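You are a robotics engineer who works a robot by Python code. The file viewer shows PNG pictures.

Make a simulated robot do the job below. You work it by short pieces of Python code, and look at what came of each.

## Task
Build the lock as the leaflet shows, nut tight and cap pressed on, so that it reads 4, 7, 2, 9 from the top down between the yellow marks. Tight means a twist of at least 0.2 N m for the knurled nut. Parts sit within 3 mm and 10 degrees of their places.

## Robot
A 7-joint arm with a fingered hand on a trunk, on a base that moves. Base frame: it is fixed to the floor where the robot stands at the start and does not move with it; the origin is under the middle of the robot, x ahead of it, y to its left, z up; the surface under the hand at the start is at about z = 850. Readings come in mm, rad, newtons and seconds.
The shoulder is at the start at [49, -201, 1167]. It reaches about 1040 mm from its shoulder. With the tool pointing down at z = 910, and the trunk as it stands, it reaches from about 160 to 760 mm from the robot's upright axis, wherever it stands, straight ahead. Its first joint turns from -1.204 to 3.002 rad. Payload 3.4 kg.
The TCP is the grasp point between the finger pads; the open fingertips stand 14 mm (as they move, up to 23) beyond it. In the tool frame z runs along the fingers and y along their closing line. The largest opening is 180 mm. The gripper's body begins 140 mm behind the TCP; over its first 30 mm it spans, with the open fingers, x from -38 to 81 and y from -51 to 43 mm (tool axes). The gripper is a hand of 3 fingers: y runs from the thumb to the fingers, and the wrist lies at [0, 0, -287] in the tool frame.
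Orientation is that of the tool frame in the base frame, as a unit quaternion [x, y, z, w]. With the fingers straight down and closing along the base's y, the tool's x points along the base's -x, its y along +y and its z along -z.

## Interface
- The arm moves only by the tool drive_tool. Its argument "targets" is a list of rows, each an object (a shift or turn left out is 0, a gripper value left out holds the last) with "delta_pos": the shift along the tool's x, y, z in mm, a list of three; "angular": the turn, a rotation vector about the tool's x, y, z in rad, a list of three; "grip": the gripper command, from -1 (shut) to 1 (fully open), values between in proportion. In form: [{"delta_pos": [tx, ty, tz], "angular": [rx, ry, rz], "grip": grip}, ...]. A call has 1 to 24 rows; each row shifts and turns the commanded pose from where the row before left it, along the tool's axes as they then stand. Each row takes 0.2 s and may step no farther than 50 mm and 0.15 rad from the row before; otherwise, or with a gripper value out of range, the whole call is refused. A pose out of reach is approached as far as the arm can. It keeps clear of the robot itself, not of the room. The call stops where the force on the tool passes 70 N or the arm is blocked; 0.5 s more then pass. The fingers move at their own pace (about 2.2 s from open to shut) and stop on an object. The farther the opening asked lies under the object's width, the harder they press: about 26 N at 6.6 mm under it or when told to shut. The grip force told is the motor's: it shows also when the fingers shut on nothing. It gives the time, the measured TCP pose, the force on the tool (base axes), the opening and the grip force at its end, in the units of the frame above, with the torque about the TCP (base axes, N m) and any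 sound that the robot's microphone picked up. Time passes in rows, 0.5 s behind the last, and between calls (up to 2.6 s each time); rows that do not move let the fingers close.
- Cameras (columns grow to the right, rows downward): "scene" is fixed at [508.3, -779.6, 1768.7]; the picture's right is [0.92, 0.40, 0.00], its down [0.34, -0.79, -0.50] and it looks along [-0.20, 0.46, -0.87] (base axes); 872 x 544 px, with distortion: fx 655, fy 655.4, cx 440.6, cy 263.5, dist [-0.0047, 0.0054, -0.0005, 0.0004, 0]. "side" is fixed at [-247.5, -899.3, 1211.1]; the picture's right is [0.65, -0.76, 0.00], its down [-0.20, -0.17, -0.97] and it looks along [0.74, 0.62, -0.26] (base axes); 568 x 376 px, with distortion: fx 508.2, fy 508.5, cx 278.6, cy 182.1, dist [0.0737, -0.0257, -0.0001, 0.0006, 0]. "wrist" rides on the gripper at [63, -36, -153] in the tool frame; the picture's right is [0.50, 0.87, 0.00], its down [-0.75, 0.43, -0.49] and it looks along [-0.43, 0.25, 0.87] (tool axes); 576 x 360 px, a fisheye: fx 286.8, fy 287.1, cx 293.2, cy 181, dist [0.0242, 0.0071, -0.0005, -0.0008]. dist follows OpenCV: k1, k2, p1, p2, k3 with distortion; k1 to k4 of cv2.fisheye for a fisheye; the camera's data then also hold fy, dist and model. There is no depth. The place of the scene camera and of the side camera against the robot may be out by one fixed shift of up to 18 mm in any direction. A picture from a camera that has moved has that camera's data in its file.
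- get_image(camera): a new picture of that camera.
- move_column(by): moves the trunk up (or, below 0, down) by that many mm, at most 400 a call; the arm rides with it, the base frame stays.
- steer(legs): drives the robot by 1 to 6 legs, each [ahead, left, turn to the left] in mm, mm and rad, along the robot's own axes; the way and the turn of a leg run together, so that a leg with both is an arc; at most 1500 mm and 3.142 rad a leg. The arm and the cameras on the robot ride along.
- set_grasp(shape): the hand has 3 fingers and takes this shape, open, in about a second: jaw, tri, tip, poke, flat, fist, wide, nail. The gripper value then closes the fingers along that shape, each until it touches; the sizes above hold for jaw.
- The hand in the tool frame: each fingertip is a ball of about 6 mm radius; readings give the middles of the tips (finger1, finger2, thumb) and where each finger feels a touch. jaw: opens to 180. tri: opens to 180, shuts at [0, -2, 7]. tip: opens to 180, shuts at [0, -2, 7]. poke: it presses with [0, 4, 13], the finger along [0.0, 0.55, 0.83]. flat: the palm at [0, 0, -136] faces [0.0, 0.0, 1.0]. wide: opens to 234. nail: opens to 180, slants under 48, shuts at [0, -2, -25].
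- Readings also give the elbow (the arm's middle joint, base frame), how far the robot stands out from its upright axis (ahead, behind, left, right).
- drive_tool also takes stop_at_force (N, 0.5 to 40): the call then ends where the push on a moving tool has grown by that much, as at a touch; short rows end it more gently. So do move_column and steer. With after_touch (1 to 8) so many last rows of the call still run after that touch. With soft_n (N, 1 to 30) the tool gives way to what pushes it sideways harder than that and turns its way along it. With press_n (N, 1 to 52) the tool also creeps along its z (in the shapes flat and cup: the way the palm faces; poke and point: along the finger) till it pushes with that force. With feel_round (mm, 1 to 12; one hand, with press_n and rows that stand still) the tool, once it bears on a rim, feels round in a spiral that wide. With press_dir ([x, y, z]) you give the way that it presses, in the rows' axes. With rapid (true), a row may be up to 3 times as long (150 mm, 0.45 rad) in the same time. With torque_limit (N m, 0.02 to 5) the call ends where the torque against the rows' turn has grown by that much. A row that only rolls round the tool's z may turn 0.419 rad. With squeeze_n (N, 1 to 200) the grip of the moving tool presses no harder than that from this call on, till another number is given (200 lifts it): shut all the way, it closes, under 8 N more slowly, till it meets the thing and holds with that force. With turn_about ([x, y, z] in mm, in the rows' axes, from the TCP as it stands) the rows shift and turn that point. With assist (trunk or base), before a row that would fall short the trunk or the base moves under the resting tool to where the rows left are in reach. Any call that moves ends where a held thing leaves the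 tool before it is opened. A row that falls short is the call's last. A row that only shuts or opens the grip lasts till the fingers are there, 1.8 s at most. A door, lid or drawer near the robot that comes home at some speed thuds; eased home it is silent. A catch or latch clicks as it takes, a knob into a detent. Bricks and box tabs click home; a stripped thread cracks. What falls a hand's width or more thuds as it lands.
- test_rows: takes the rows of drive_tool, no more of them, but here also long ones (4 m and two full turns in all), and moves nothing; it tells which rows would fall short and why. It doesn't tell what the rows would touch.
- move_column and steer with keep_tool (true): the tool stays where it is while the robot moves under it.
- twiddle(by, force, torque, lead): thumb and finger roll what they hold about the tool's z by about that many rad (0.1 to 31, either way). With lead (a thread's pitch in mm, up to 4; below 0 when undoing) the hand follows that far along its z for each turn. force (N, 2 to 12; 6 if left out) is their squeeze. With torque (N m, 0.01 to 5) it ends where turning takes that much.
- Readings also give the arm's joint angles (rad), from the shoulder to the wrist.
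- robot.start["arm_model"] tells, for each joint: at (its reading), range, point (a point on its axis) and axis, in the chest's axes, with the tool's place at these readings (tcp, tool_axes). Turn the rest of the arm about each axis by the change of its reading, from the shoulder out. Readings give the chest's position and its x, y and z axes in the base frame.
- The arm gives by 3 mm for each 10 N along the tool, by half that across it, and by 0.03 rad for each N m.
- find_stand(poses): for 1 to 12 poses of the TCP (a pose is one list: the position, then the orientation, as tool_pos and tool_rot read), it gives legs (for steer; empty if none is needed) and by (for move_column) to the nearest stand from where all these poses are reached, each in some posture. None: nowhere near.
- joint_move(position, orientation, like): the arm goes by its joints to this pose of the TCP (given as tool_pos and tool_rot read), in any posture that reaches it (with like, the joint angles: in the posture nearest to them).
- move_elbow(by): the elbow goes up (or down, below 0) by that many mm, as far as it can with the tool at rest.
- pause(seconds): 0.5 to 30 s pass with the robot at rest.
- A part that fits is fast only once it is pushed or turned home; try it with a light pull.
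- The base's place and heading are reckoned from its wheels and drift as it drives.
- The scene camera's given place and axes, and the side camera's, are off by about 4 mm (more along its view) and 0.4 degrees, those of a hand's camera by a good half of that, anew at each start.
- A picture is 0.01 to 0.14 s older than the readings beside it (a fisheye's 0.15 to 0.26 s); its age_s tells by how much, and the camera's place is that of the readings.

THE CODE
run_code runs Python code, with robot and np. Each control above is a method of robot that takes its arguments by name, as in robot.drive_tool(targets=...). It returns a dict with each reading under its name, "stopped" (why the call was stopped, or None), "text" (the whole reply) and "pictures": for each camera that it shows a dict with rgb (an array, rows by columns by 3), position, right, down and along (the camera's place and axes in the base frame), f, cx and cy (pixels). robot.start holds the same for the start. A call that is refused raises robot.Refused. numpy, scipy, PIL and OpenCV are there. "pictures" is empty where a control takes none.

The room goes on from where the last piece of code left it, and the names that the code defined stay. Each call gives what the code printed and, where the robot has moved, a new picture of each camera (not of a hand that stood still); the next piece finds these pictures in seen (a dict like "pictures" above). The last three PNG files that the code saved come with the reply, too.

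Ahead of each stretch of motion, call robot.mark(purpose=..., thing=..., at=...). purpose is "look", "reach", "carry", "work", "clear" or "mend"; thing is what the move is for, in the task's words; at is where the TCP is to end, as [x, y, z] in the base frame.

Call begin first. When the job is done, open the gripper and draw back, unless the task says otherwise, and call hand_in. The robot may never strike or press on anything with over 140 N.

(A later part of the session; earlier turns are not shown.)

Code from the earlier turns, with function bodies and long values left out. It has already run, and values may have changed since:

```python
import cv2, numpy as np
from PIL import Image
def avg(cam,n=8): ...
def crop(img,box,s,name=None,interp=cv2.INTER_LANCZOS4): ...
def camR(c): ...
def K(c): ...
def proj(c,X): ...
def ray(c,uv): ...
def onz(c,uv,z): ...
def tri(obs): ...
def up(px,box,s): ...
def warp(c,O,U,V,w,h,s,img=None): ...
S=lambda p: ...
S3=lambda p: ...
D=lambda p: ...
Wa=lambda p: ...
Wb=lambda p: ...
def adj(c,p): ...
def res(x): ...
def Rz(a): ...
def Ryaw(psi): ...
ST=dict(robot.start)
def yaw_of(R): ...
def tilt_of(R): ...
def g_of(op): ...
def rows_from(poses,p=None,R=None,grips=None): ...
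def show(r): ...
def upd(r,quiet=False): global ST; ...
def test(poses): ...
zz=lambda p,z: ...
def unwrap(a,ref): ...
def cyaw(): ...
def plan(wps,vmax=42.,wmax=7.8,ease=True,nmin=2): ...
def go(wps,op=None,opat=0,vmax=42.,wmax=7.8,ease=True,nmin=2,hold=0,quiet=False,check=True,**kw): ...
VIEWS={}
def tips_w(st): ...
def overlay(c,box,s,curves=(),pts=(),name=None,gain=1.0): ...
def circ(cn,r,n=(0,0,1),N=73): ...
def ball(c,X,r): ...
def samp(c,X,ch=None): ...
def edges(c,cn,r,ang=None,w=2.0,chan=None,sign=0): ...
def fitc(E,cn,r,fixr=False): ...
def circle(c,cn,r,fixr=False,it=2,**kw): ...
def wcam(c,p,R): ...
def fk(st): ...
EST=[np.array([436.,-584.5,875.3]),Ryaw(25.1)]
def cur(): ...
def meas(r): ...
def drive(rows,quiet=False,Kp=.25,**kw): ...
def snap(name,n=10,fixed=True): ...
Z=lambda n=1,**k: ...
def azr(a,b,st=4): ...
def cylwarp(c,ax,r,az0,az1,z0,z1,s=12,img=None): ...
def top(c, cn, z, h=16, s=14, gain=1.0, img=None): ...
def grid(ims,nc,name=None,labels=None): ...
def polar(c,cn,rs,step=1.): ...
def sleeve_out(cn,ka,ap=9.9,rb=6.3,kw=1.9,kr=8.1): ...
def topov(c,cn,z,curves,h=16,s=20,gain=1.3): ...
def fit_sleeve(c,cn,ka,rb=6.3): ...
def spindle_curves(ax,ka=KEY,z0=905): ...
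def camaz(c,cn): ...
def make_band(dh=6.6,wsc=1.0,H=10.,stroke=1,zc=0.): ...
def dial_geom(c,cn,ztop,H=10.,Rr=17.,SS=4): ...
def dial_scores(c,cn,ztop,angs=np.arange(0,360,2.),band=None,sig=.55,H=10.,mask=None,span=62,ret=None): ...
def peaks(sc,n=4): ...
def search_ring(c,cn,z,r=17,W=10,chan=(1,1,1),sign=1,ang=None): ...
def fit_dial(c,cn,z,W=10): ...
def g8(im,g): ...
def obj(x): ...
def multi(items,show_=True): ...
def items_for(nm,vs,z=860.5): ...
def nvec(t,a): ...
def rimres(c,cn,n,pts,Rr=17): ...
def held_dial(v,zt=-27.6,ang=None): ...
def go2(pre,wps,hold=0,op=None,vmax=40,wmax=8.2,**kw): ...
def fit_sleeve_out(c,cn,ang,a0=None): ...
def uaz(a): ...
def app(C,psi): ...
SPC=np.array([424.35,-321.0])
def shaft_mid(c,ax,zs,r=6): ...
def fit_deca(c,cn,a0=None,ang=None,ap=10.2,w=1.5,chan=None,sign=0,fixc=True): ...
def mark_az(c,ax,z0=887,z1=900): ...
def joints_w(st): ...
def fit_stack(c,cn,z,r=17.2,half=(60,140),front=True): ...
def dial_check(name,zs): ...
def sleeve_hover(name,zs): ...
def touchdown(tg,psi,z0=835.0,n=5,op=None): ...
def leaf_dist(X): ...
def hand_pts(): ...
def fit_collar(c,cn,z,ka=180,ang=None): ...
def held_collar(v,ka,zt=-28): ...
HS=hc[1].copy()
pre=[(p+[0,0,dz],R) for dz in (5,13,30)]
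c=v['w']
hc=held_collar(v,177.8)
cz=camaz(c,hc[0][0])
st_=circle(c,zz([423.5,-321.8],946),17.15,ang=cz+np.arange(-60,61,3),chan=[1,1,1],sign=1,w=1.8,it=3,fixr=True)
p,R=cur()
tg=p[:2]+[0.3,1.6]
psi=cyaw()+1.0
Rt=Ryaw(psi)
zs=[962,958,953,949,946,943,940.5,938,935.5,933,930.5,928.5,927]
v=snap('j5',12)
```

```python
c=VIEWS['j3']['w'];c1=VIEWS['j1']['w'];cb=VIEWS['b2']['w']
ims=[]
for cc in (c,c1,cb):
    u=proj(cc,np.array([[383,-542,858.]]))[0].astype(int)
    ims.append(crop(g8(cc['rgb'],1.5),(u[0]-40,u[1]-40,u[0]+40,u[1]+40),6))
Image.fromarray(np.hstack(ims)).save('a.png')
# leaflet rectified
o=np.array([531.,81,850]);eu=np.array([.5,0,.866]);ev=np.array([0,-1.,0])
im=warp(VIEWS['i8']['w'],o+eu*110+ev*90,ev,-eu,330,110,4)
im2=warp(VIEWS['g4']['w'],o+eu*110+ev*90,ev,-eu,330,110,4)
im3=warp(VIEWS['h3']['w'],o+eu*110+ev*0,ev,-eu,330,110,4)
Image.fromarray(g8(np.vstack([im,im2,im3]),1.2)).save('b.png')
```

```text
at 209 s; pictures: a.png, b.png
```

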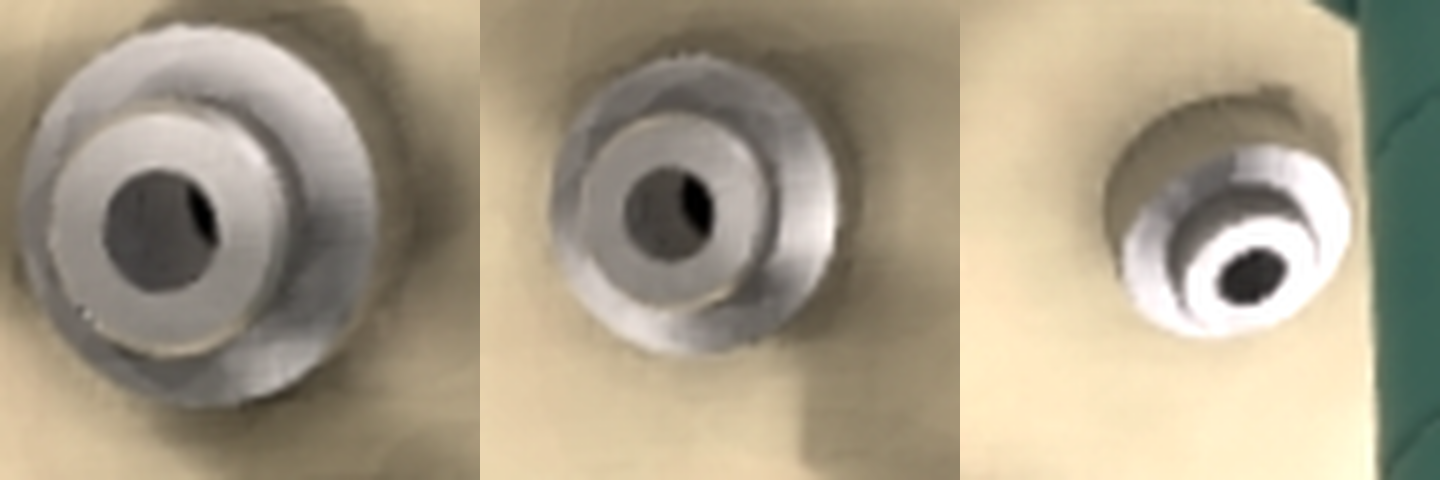

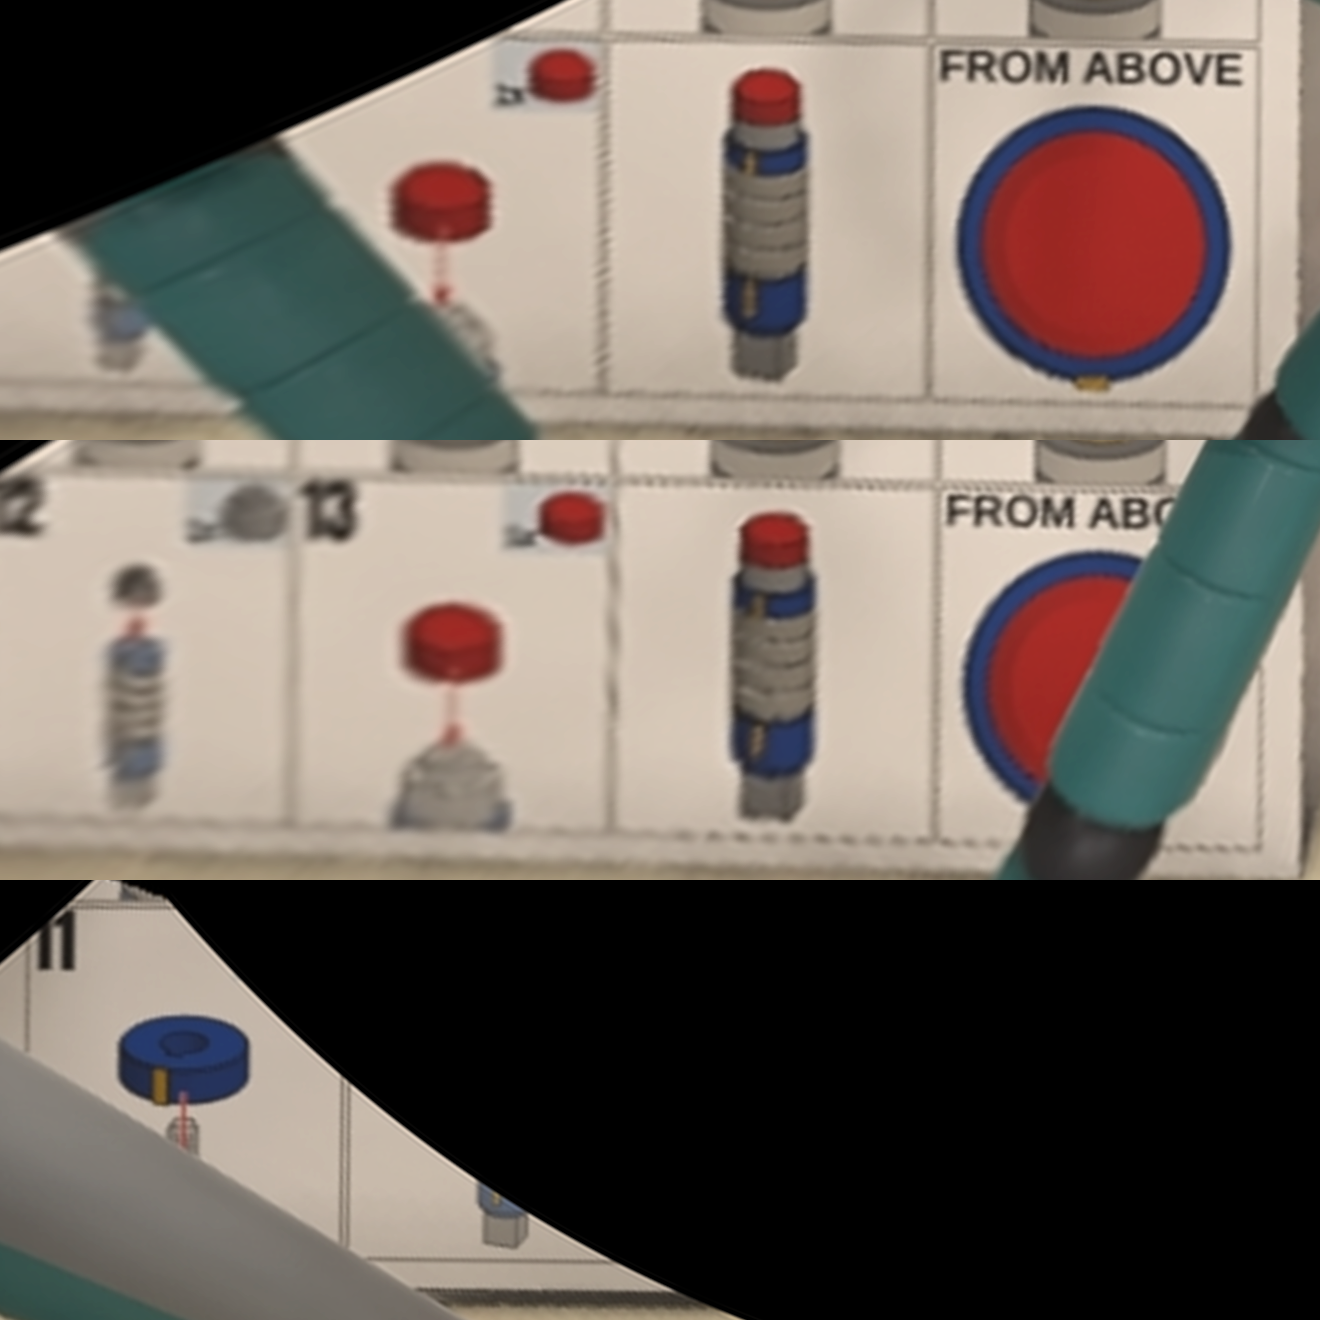

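```python
for nm in ('j3','j1','b2','b1','a2','a3'):
    cc=VIEWS[nm]['w']
    for zt in (866,868,870):
        c0=search_ring(cc,[383,-542],zt,4.3,9,chan=(1,1,1),sign=1)
        o=circle(cc,c0,4.3,chan=[1,1,1],sign=1,w=1.2,it=3)
        print(nm,zt,o[0],round(o[1],2),round(o[2],2),end=' | ')
    print('cam',np.round(cc['position']))
c=VIEWS['j3']['w']
o=circle(c,search_ring(c,[383,-542],868,4.3,9),4.3,chan=[1,1,1],sign=1,w=1.2,it=3);NC=o[0]
u=proj(c,np.array([[383,-542,858.]]))[0].astype(int)
a=overlay(c,(u[0]-40,u[1]-40,u[0]+40,u[1]+40),8,[circ(NC,4.3),circ(NC,8.5),circ(zz(NC,861),14),circ(zz(NC,850),14)],gain=1.5)
d=VIEWS['j4']['d'];u=proj(d,np.array([[383,-542,858.]]))[0].astype(int)
b=overlay(d,(u[0]-16,u[1]-16,u[0]+16,u[1]+16),20,[circ(NC+[0,2,0],4.3),circ(NC+[0,2,0],8.5),circ(zz(NC+[0,2,0],861),14),circ(zz(NC+[0,2,0],850),14)],gain=1.5)
Image.fromarray(np.hstack([a,b])).save('a.png')
```

```text
j3 866 [ 386.67 -544.56  866.  ] 4.47 0.05 | j3 868 [ 385.81 -544.77  868.  ] 4.39 0.05 | j3 870 [ 384.95 -544.99  870.  ] 4.32 0.05 | cam [ 336. -557.  984.]
j1 866 [ 385.75 -545.97  866.  ] 4.36 0.05 | j1 868 [ 385.07 -546.13  868.  ] 4.31 0.05 | j1 870 [ 384.38 -546.31  870.  ] 4.25 0.05 | cam [ 333. -559. 1021.]
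b2 866 [ 382.17 -545.72  866.  ] 4.37 0.1 | b2 868 [ 384.06 -545.69  868.  ] 4.3 0.1 | b2 870 [ 385.94 -545.65  870.  ] 4.25 0.1 | cam [ 525. -543. 1018.]
b1 866 [ 384.24 -545.63  866.  ] 4.2 0.09 | b1 868 [ 385.77 -545.59  868.  ] 4.15 0.09 | b1 870 [ 387.3  -545.53  870.  ] 4.1 0.09 | cam [ 523. -542. 1048.]
a2 866 [ 382.99 -545.19  866.  ] 4.25 0.13 | a2 868 [ 383.12 -546.36  868.  ] 4.16 0.15 | a2 870 [ 383.32 -548.49  870.  ] 4.86 0.25 | cam [ 394. -644. 1028.]
a3 866 [ 382.36 -542.79  866.  ] 4.37 0.05 | a3 868 [ 382.59 -544.4   868.  ] 4.3 0.05 | a3 870 [ 382.83 -546.01  870.  ] 4.23 0.05 | cam [ 397. -646.  994.]
at 209 s; pictures: a.png
```

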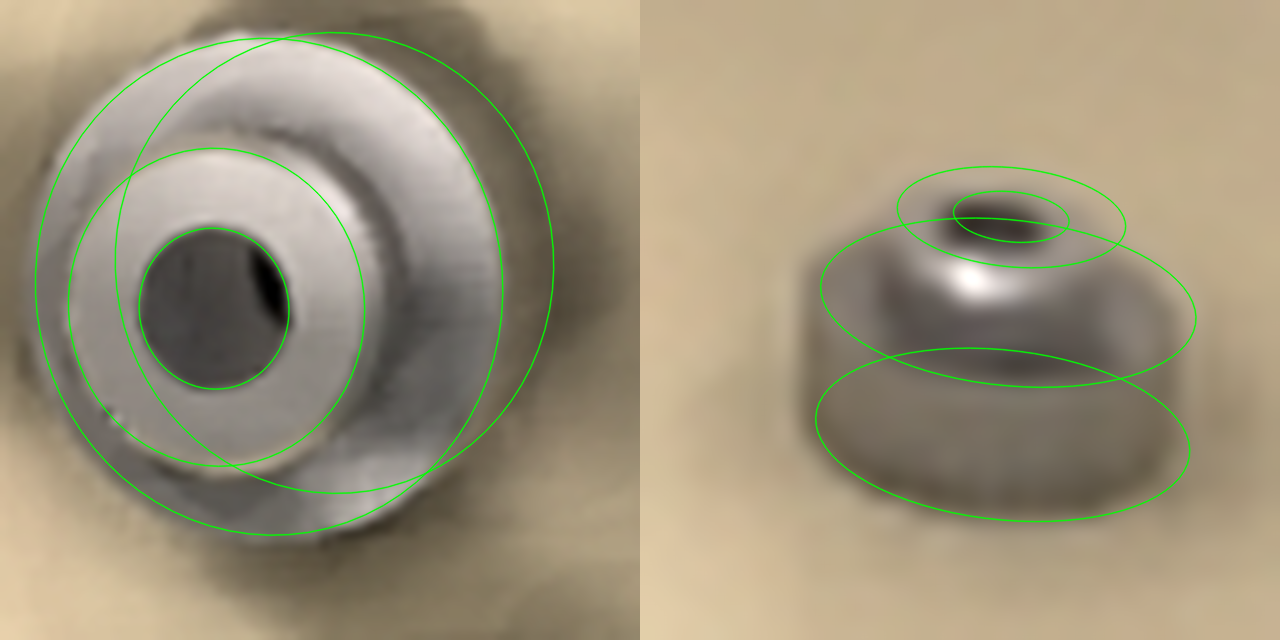

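```python
p,R=cur()
robot.mark(purpose='clear',thing='blue collar',at=[float(p[0]),float(p[1]),970.])
drive(Z(1,grip=g_of(42)),quiet=True)
print(ST['opening'],ST['tool_pos'],ST['wrist_force'])
p,R=cur();psi=59
tg=app([384.8,-543.3],psi)
pre=[(np.r_[p[:2],z],R) for z in (p[2]+8,p[2]+22,p[2]+38)]
robot.mark(purpose='reach',thing='knurled nut',at=[float(tg[0]),float(tg[1]),872.])
r=go2(pre,[([p[0]-8,p[1]-45,976],psi),([tg[0]+6,tg[1]+32,915],psi),(zz(tg,872),psi)],hold=2)
v=snap('k1',20);c=v['w']
def fit_nut(c,cn,z,W=6):
    return circle(c,search_ring(c,cn,z,4.3,W),4.3,chan=[1,1,1],sign=1,w=1.2,it=3)
o=fit_nut(c,tg,868);print(o)
overlay(c,(250,115,340,205),8,[circ(o[0],o[1]),circ(zz(o[0],862),14)],name='a.png',gain=1.5)
crop(g8(avg('side',16)['rgb'],1.3),(255,175,305,250),14,'b.png');
```

```text
40.9 [422.3, -321.9, 932.6] [0.8, 0.8, 0.1]
t 212.9 pos [385.8, -546.9, 872.3] yaw 58.8 tilt [-0.16  0.04] F [0.1, 0.3, -1.1] T [0.02, 0.01, -0.01] op 41.1 gf 0.0 stop None
   tips [[23.0, 14.4, -24.3], [-24.0, 14.0, -23.6], [-0.2, -27.7, -24.0]] q [1.382, 1.698, -1.351, 1.733, -1.552, 1.511, 0.581]
   | mean force: [0.02, 0.32, 0.03]
   | joints allow a turn about the tool's z of: [2.443, -3.491]
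   est [ 385.02 -546.    872.08] dev [ 1.04 -1.2   0.3 ]
(array([ 383.35, -545.6 ,  868.  ]), np.float64(4.236087944170751), np.float64(0.0919447396732509))
at 213 s; pictures: scene, wrist, side, a.png, b.png
```

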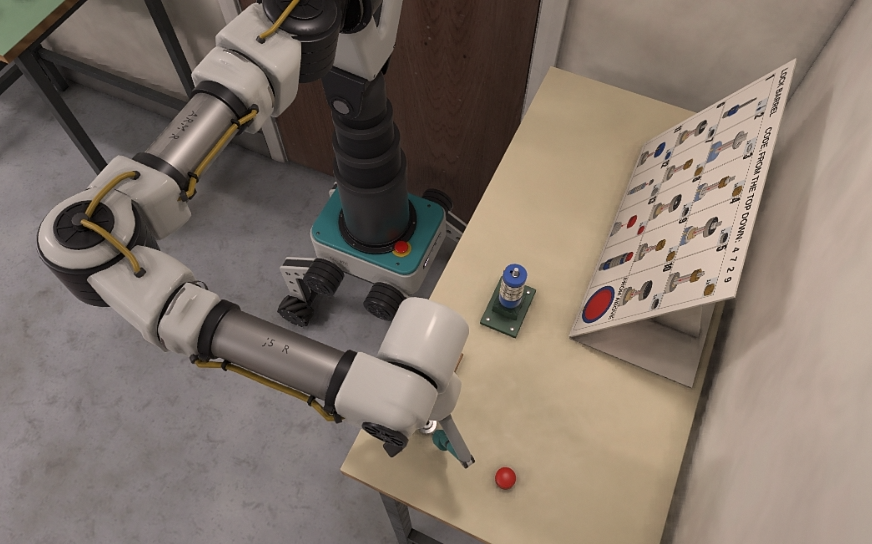

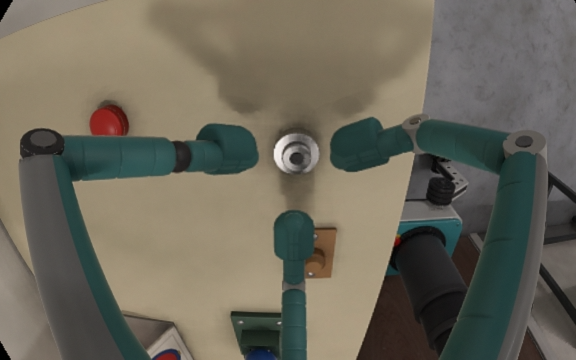

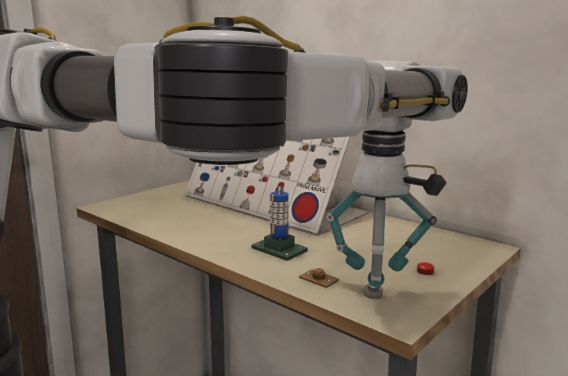

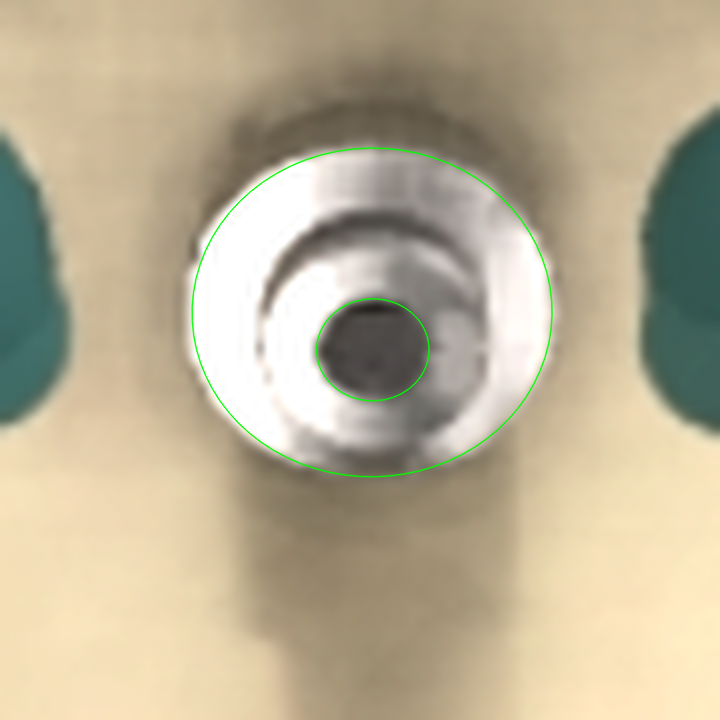

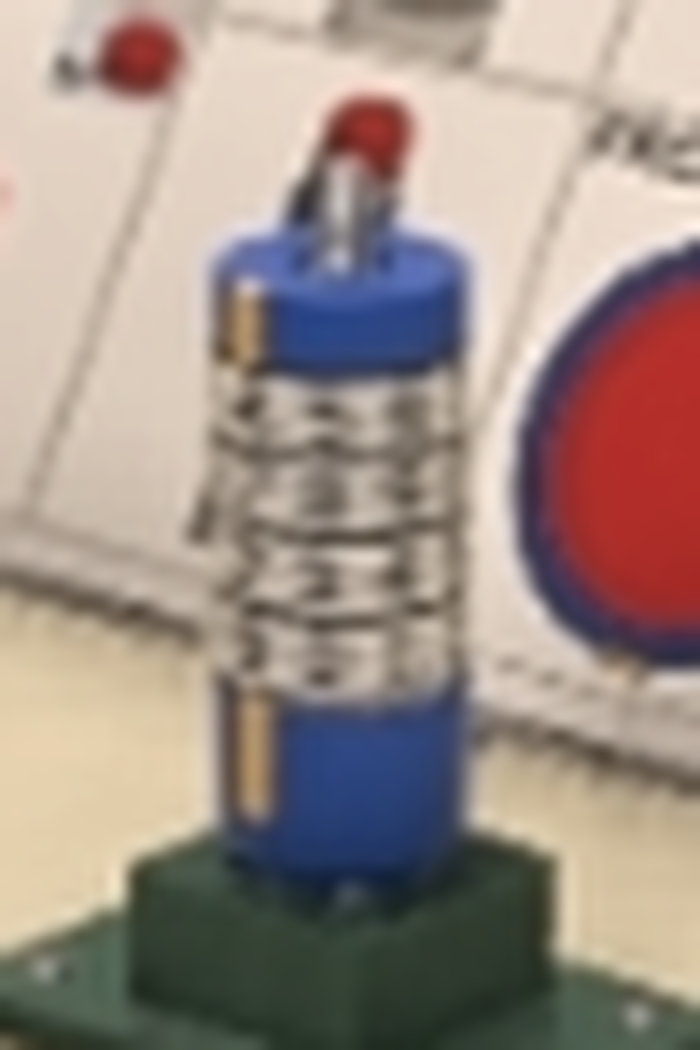

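```python
tg=o[0][:2].copy();psi=59
robot.mark(purpose='reach',thing='knurled nut',at=[float(tg[0]),float(tg[1]),833.])
r=go([(zz(tg,852),psi),(zz(tg,833.3),psi)],vmax=11,hold=2)
v=snap('k2',16);c=v['w'];p,R=v['est']
o=fit_nut(c,tg,868);print(o,'off',o[0][:2]-p[:2],'tool',R.T@(o[0]-p))
overlay(c,(225,115,365,255),5,[circ(o[0],o[1]),circ(zz(o[0],862),14)],name='a.png',gain=1.5)
crop(g8(avg('side',10)['rgb'],1.3),(335,255,415,315),10,'b.png');
```

```text
t 215.2 pos [383.6, -544.6, 833.9] yaw 58.8 tilt [-0.26 -0.01] F [-0.6, -0.2, 0.0] T [-0.01, 0.04, 0.02] op 41.1 gf 0.0 stop None
   tips [[23.0, 14.4, -24.3], [-24.0, 14.0, -23.6], [-0.2, -27.7, -24.0]] q [1.374, 1.696, -1.433, 1.74, -1.567, 1.419, 0.59]
   | mean force: [0.37, -0.25, 0.23]
   | joints allow a turn about the tool's z of: [2.443, -3.491]
   est [ 383.41 -545.35  833.45] dev [0.25 1.   0.6 ]
(array([ 383.64, -546.33,  868.  ]), np.float64(4.386389599850162), np.float64(0.09827472576461327)) off [ 0.23 -0.98] tool [  0.74  -0.67 -34.55]
at 215 s; pictures: scene, wrist, side, a.png, b.png
```

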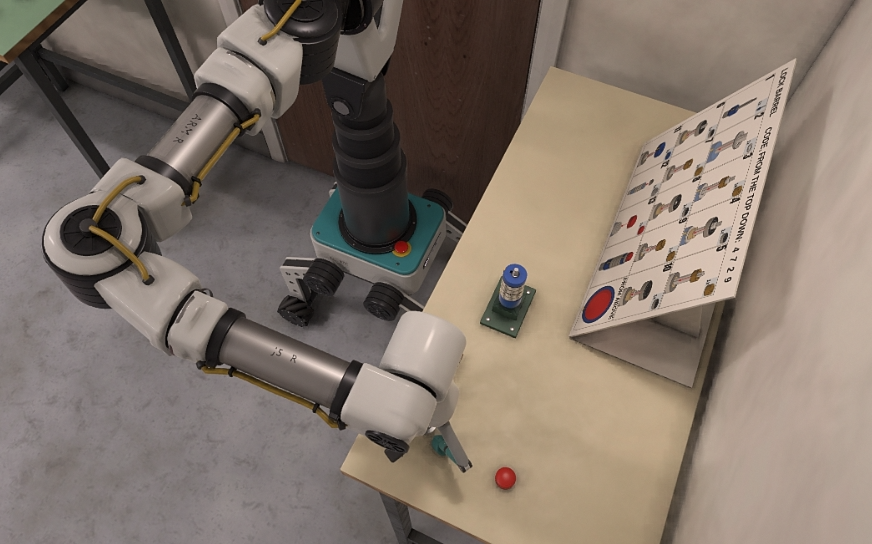

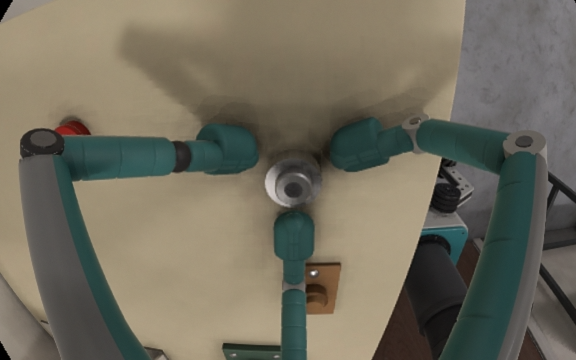

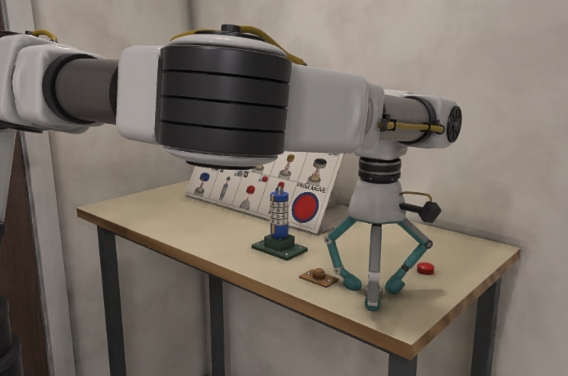

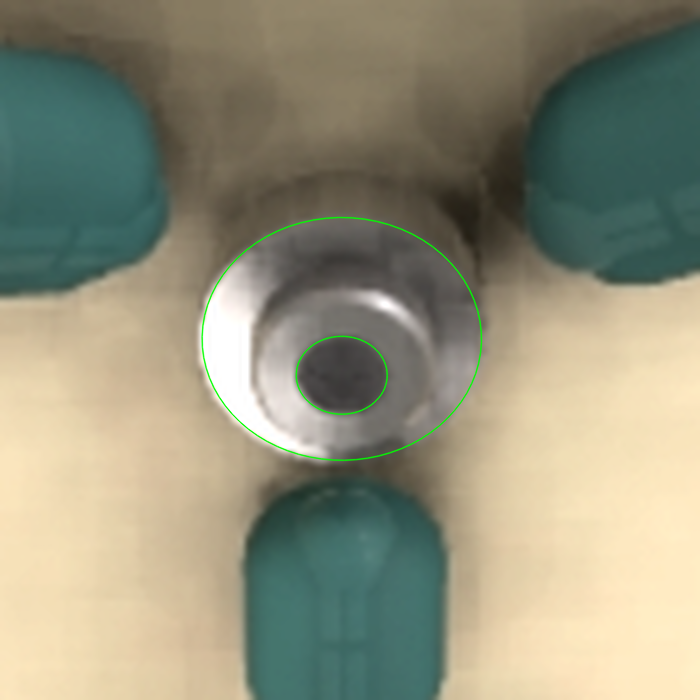

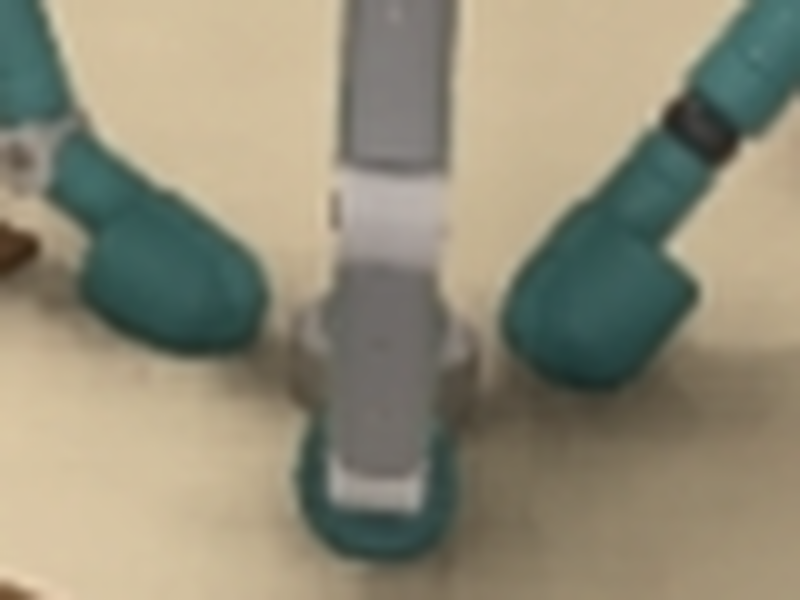

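```python
robot.mark(purpose='reach',thing='knurled nut',at=[float(x) for x in cur()[0]-[0,0,1]])
r=drive([dict(delta_pos=[0,0,1.2],angular=[0,0,0])]+Z(2,grip=-1),squeeze_n=9)
v=snap('k3',20);c=v['w'];p,R=v['est']
o=fit_nut(c,p[:2],868,W=4);HS=R.T@(o[0]-p);print(o,'HS',HS)
overlay(c,(245,135,345,235),7,[circ(o[0],o[1]),circ(zz(o[0],862),14.3)],name='a.png',gain=1.5)
crop(g8(avg('side',10)['rgb'],1.3),(335,255,415,315),10,'b.png');
```

```text
t 216.8 pos [384.5, -545.4, 832.1] yaw 58.8 tilt [-0.26 -0.01] F [1.4, -0.3, 0.0] T [-0.01, -0.03, -0.02] op 23.9 gf 8.8 stop None
   tips [[15.5, 9.1, -25.4], [-15.1, 8.3, -25.3], [0.3, -17.6, -26.4]] q [1.372, 1.695, -1.435, 1.74, -1.567, 1.415, 0.592]
   | mean force: [-0.04, 0.38, 0.15]
   | touch: [[11.6, 7.4, -25.3], [-11.2, 5.5, -24.9], [0.1, -12.9, -26.5]]
   | joints allow a turn about the tool's z of: [2.443, -3.491]
   est [ 383.68 -545.36  832.21] dev [ 1.09 -0.05 -0.15]
(array([ 382.69, -545.87,  868.  ]), np.float64(4.395169703245217), np.float64(0.05262359171421371)) HS [  0.98   0.64 -35.79]
at 217 s; pictures: scene, wrist, side, a.png, b.png
```

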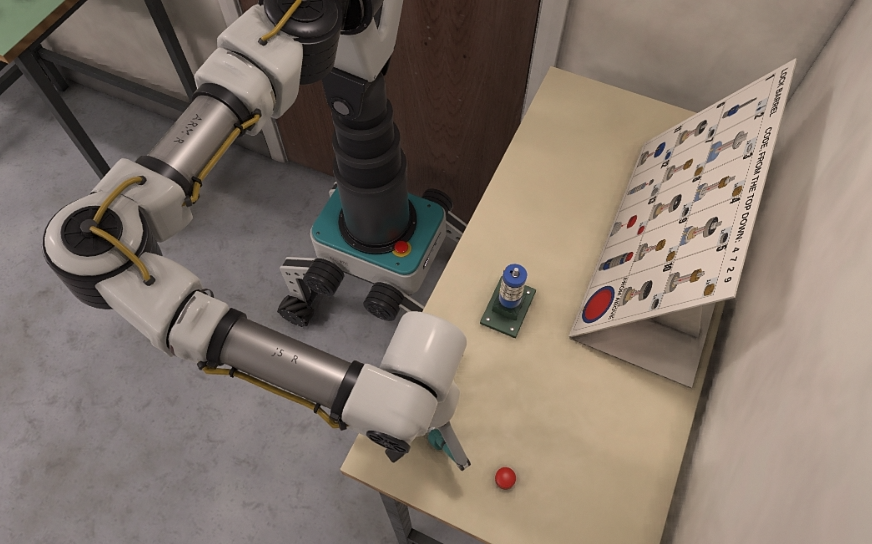

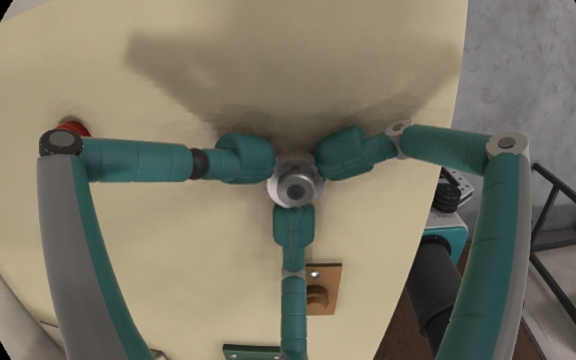

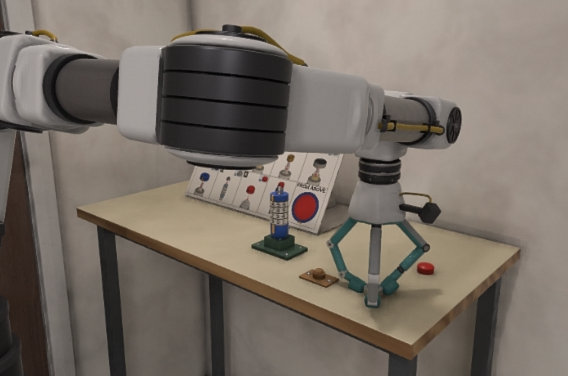

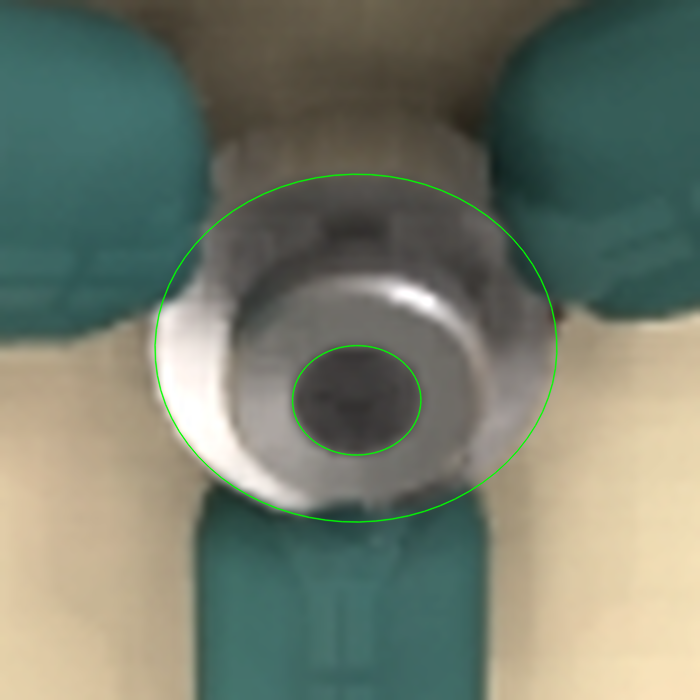

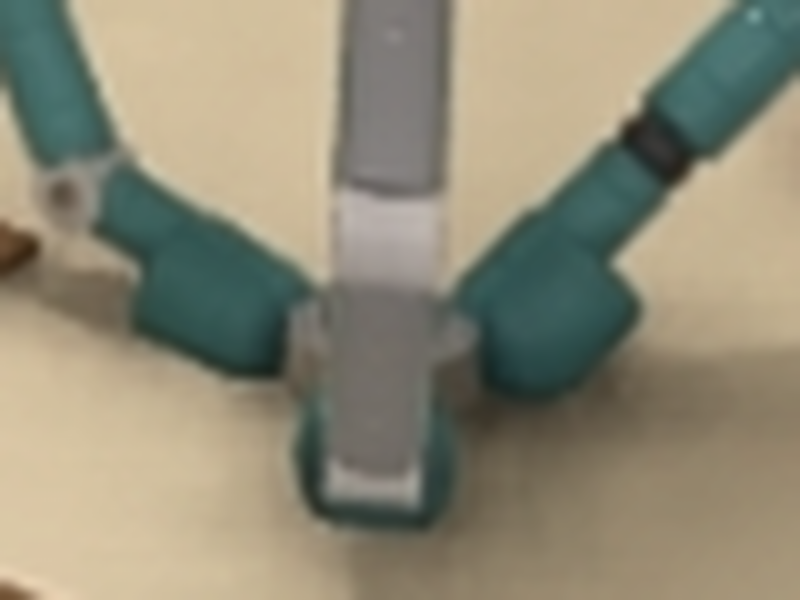

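```python
v5=VIEWS['j5'];c5=v5['w']
for z in (959.4,):
    cz=camaz(c5,[422.5,-322.5,z])
    print('collar outer',circle(c5,[423,-322.5,z],17.3,ang=cz+np.r_[np.arange(100,150,3),np.arange(210,260,3)],chan=[1,0,-1],sign=1,w=2,it=3))
for z in (973,975):
    print('tip',circle(c5,[423.5,-322.5,z],4,ang=cz+np.arange(80,281,6),chan=[1,0,0],sign=-1,w=1.6,it=3))
psi=58.8;p,R=cur()
tg=np.array([423.4,-322.8])-(Ryaw(psi)@HS)[:2];print(tg)
robot.mark(purpose='carry',thing='knurled nut',at=[float(tg[0]),float(tg[1]),950.])
pre=[(p+[0,0,dz],R) for dz in (5,13,28)]
r=go2(pre,[([p[0]+6,p[1]+35,915],psi),([tg[0]-8,tg[1]-45,970],psi),(zz(tg,963),psi)],hold=2)
v=snap('k4',24);c=v['w'];p,R=v['est']
o=fit_nut(c,(p+R@HS)[:2],p[2]+35.8,W=3);print('nut',o,R.T@(o[0]-p))
cz=camaz(c,o[0])
st_=circle(c,zz([423.5,-322.5],959.4),17.15,ang=cz+np.arange(-60,61,3),chan=[0,0,1],sign=0,w=1.8,it=3,fixr=True);print('collar',st_,'diff',st_[0][:2]-o[0][:2])
overlay(c,(255,100,335,225),9,[circ(o[0],o[1]),circ(o[0]-[0,0,18],14.3),circ(zz(o[0],959.4),17.15),circ(zz(o[0],959.4),6.3)],name='a.png',gain=1.8)
crop(g8(avg('side',16)['rgb'],1.3),(255,165,305,225),16,'b.png');
```

```text
collar outer (array([ 424.13, -322.61,  959.4 ]), np.float64(17.238146416708293), np.float64(0.05007082055118239))
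tip (array([ 423.86, -323.39,  973.  ]), np.float64(3.9483937441672197), np.float64(0.10053329812550849))
tip (array([ 423.81, -324.72,  975.  ]), np.float64(3.8835418582261267), np.float64(0.09038710921670923))
[ 424.46 -322.29]
t 220.0 pos [424.8, -321.1, 962.3] yaw 58.8 tilt [0.36 0.07] F [0.2, 0.5, -0.9] T [0.01, -0.05, 0.0] op 23.7 gf 9.3 stop None
   tips [[15.5, 9.1, -25.4], [-15.1, 8.3, -25.3], [0.3, -17.6, -26.4]] q [1.567, 1.306, -1.248, 2.002, -1.503, 1.789, 1.244]
   | mean force: [-0.19, 0.09, -0.3]
   | touch: [[12.1, 7.7, -25.2], [-12.6, 5.9, -25.0], [-0.3, -13.7, -26.0]]
   | joints allow a turn about the tool's z of: [1.745, -4.189]
   est [ 424.54 -322.    962.82] dev [ 0.34  1.19 -0.7 ]
nut (array([ 423.71, -322.83,  998.62]), np.float64(4.347329695451986), np.float64(0.055440494598381296)) [  1.11   0.24 -35.8 ]
collar (array([ 424.32, -322.99,  959.4 ]), 17.15, np.float64(0.09699490017848333)) diff [ 0.61 -0.16]
at 220 s; pictures: scene, wrist, side, a.png, b.png
```

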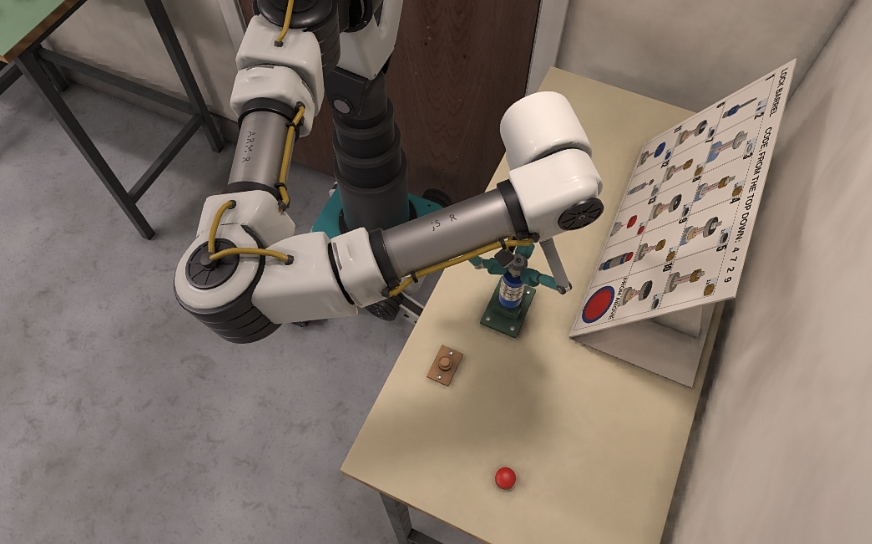

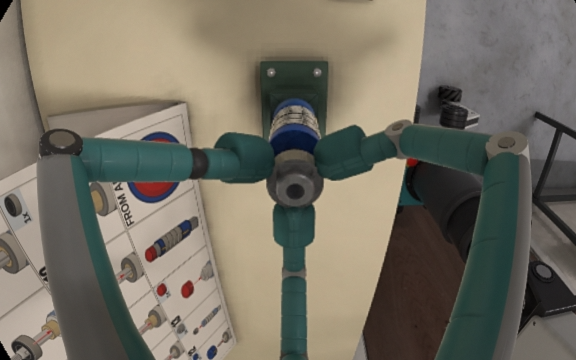

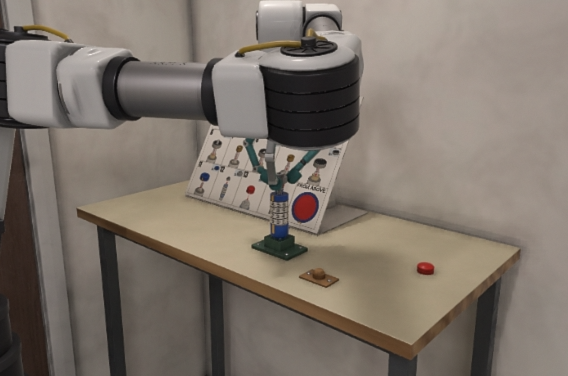

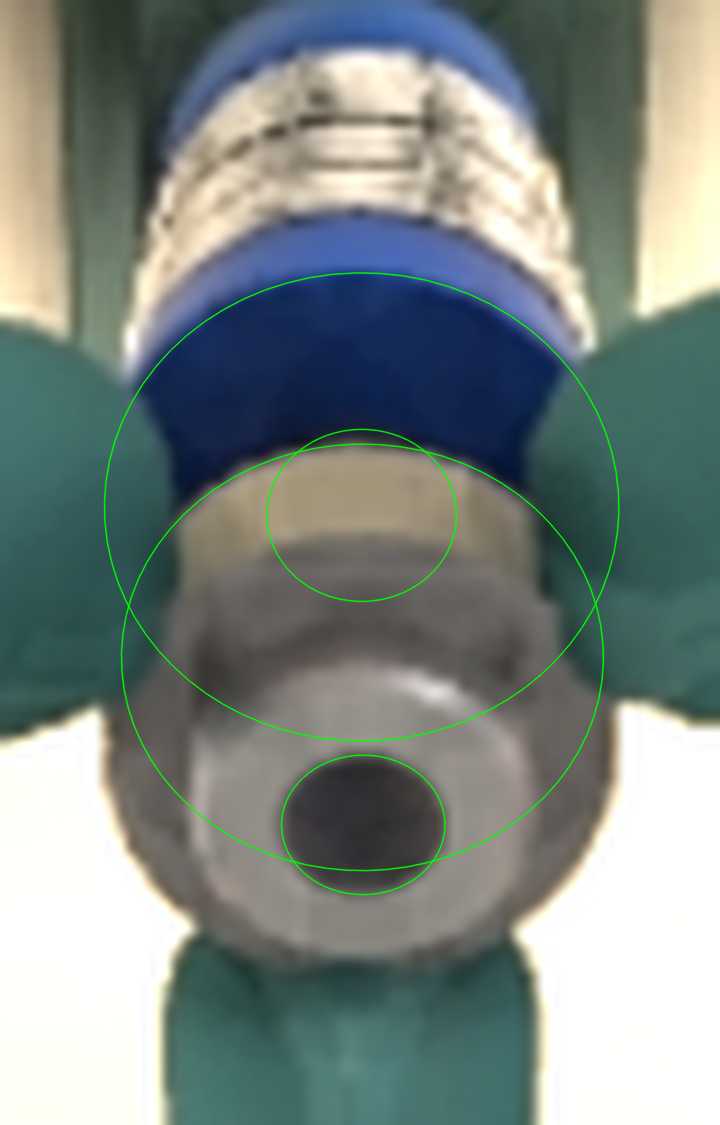

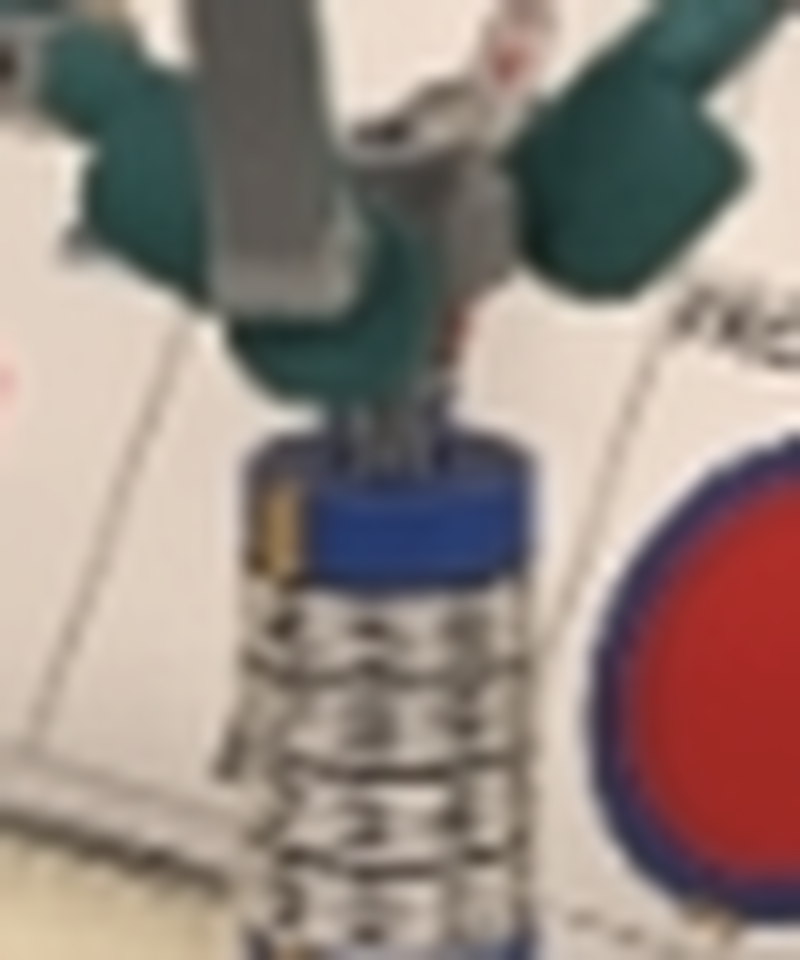

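```python
p,R=cur()
robot.mark(purpose='carry',thing='knurled nut',at=[float(p[0]),float(p[1]),948.])
rows=rows_from([(p+[0.2,-0.2,-2],R),(p+[0.3,-0.3,-3.5],R)])+Z(12)
r=drive(rows,press_n=3)
v=snap('k5',20);c=v['w'];p,R=v['est']
o=fit_nut(c,(p+R@HS)[:2],p[2]+35.8,W=3);print('nut',o,R.T@(o[0]-p))
overlay(c,(255,110,335,225),9,[circ(o[0],o[1]),circ(o[0]-[0,0,18],14.3),circ(zz(o[0],959.4),17.15)],name='a.png',gain=1.8)
crop(g8(avg('side',16)['rgb'],1.3),(255,165,305,225),16,'b.png');
```

```text
t 223.1 pos [426.1, -321.4, 947.1] yaw 58.8 tilt [0.36 0.07] F [-0.2, 0.2, 3.0] T [-0.02, 0.01, 0.01] op 23.8 gf 9.4 stop None
   tips [[15.5, 9.1, -25.4], [-15.2, 8.9, -25.8], [0.3, -17.6, -26.4]] q [1.536, 1.312, -1.258, 2.007, -1.525, 1.754, 1.239]
   | mean force: [0.0, 0.04, -0.33]
   | touch: [[12.0, 9.2, -23.4], [-12.9, 6.1, -23.6], [0.2, -13.0, -25.7]]
   | joints allow a turn about the tool's z of: [1.745, -4.189]
   est [ 426.1 -321.4  947.1] dev [  1.26   0.9  -12.22]
nut (array([ 425.56, -322.35,  982.9 ]), np.float64(4.384237991259501), np.float64(0.09129575444419258)) [  1.02  -0.1  -35.8 ]
at 223 s; pictures: scene, wrist, side, a.png, b.png
```

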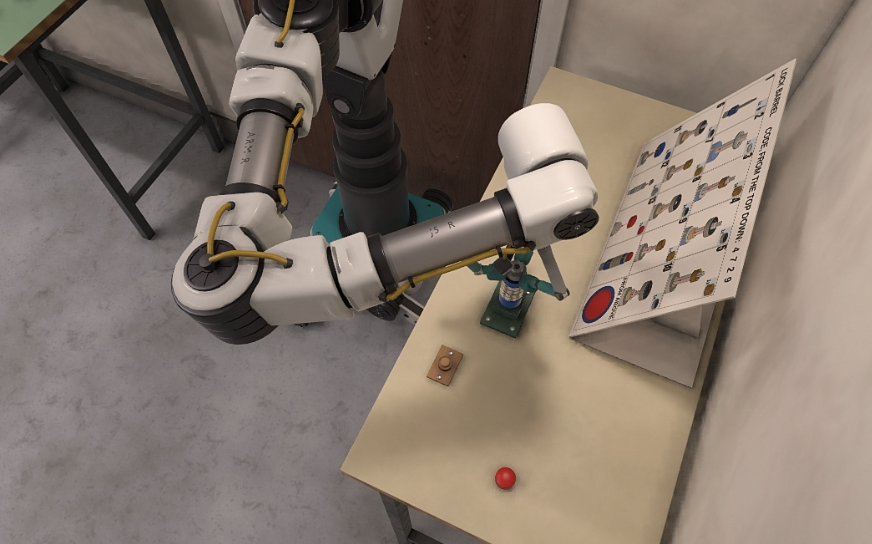

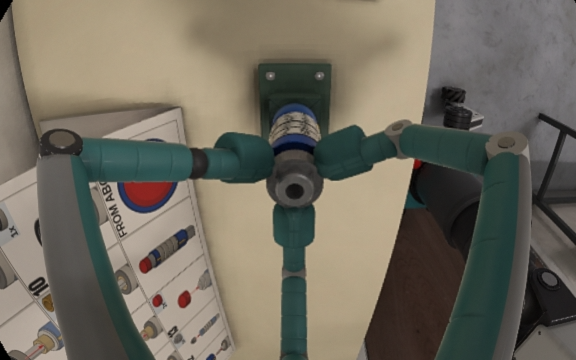

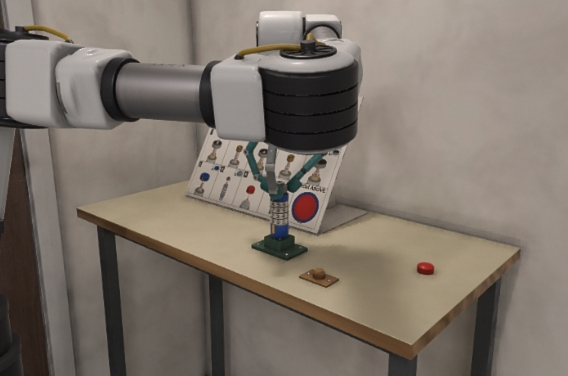

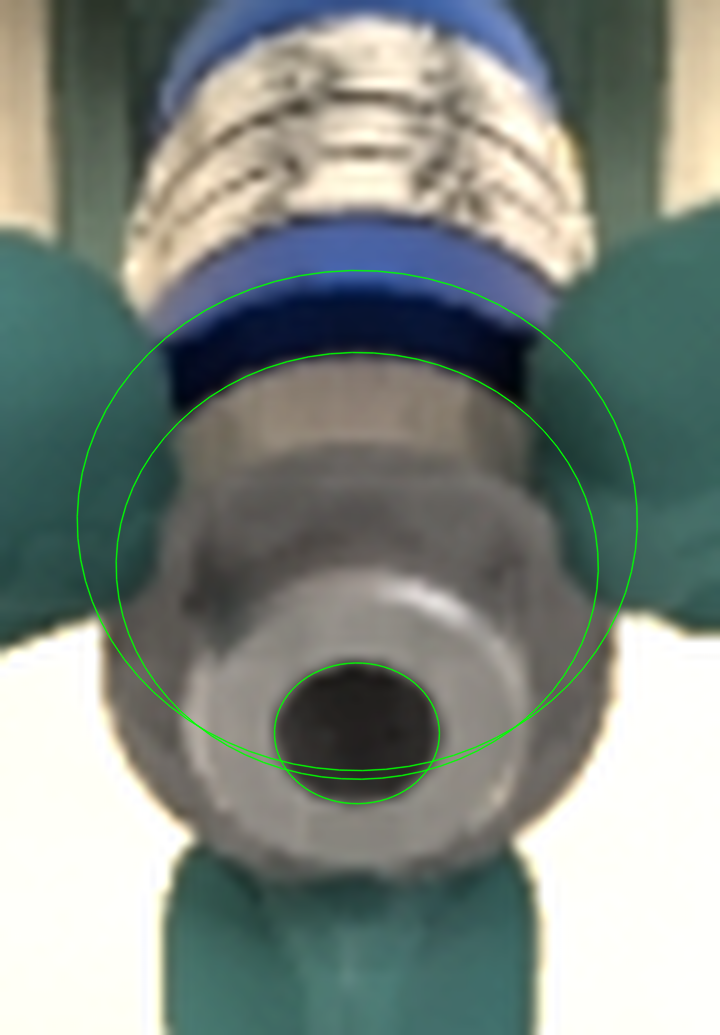

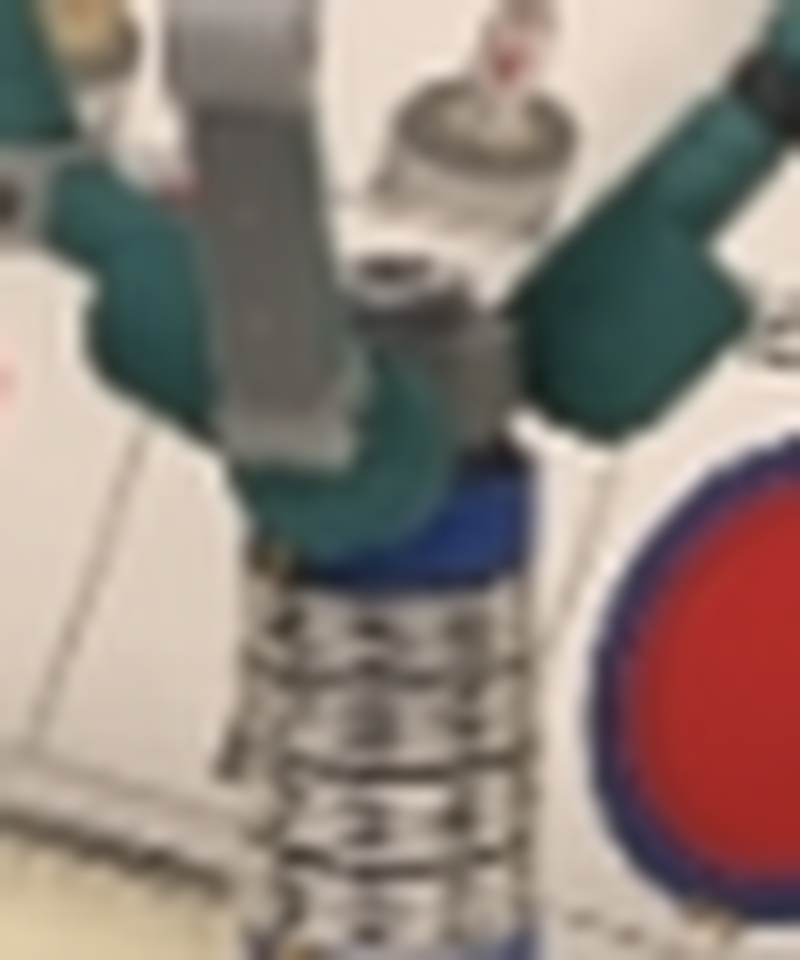

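```python
p,R=cur()
robot.mark(purpose='work',thing='knurled nut',at=[float(p[0]),float(p[1]),943.5])
r=robot.twiddle(by=12.6,force=8,torque=0.32,lead=1.25)
upd(r);EST[0],EST[1]=meas(r);cyaw()
v=snap('k6',20);c=v['w'];p,R=v['est']
o=fit_nut(c,p[:2],p[2]+35.8,W=4);print('nut',o,R.T@(o[0]-p))
overlay(c,(255,110,335,225),9,[circ(o[0],o[1]),circ(o[0]-[0,0,18],14.3),circ(zz(o[0],959.4),17.15)],name='a.png',gain=1.8)
crop(g8(avg('side',16)['rgb'],1.3),(255,165,305,225),16,'b.png');
```

```text
t 271.2 pos [425.0, -320.8, 943.8] yaw 56.8 tilt [0.87 0.08] F [0.1, 0.5, 0.1] T [-0.01, 0.0, 0.02] op 33.1 gf 0.1 stop None
   tips [[20.5, 11.8, -24.5], [-20.5, 11.6, -25.1], [-0.6, -23.1, -26.0]] q [1.058, 1.216, -0.689, 2.014, -1.635, 1.923, 1.272]
   | mean force: [-0.23, -0.37, -0.2]
   | fingers rolled: 12.601
   | strokes: 5
nut (array([ 423.9 , -321.72,  979.6 ]), np.float64(4.402302145904644), np.float64(0.09829886946553001)) [  1.03  -0.01 -35.81]
at 271 s; pictures: scene, wrist, side, a.png, b.png
```

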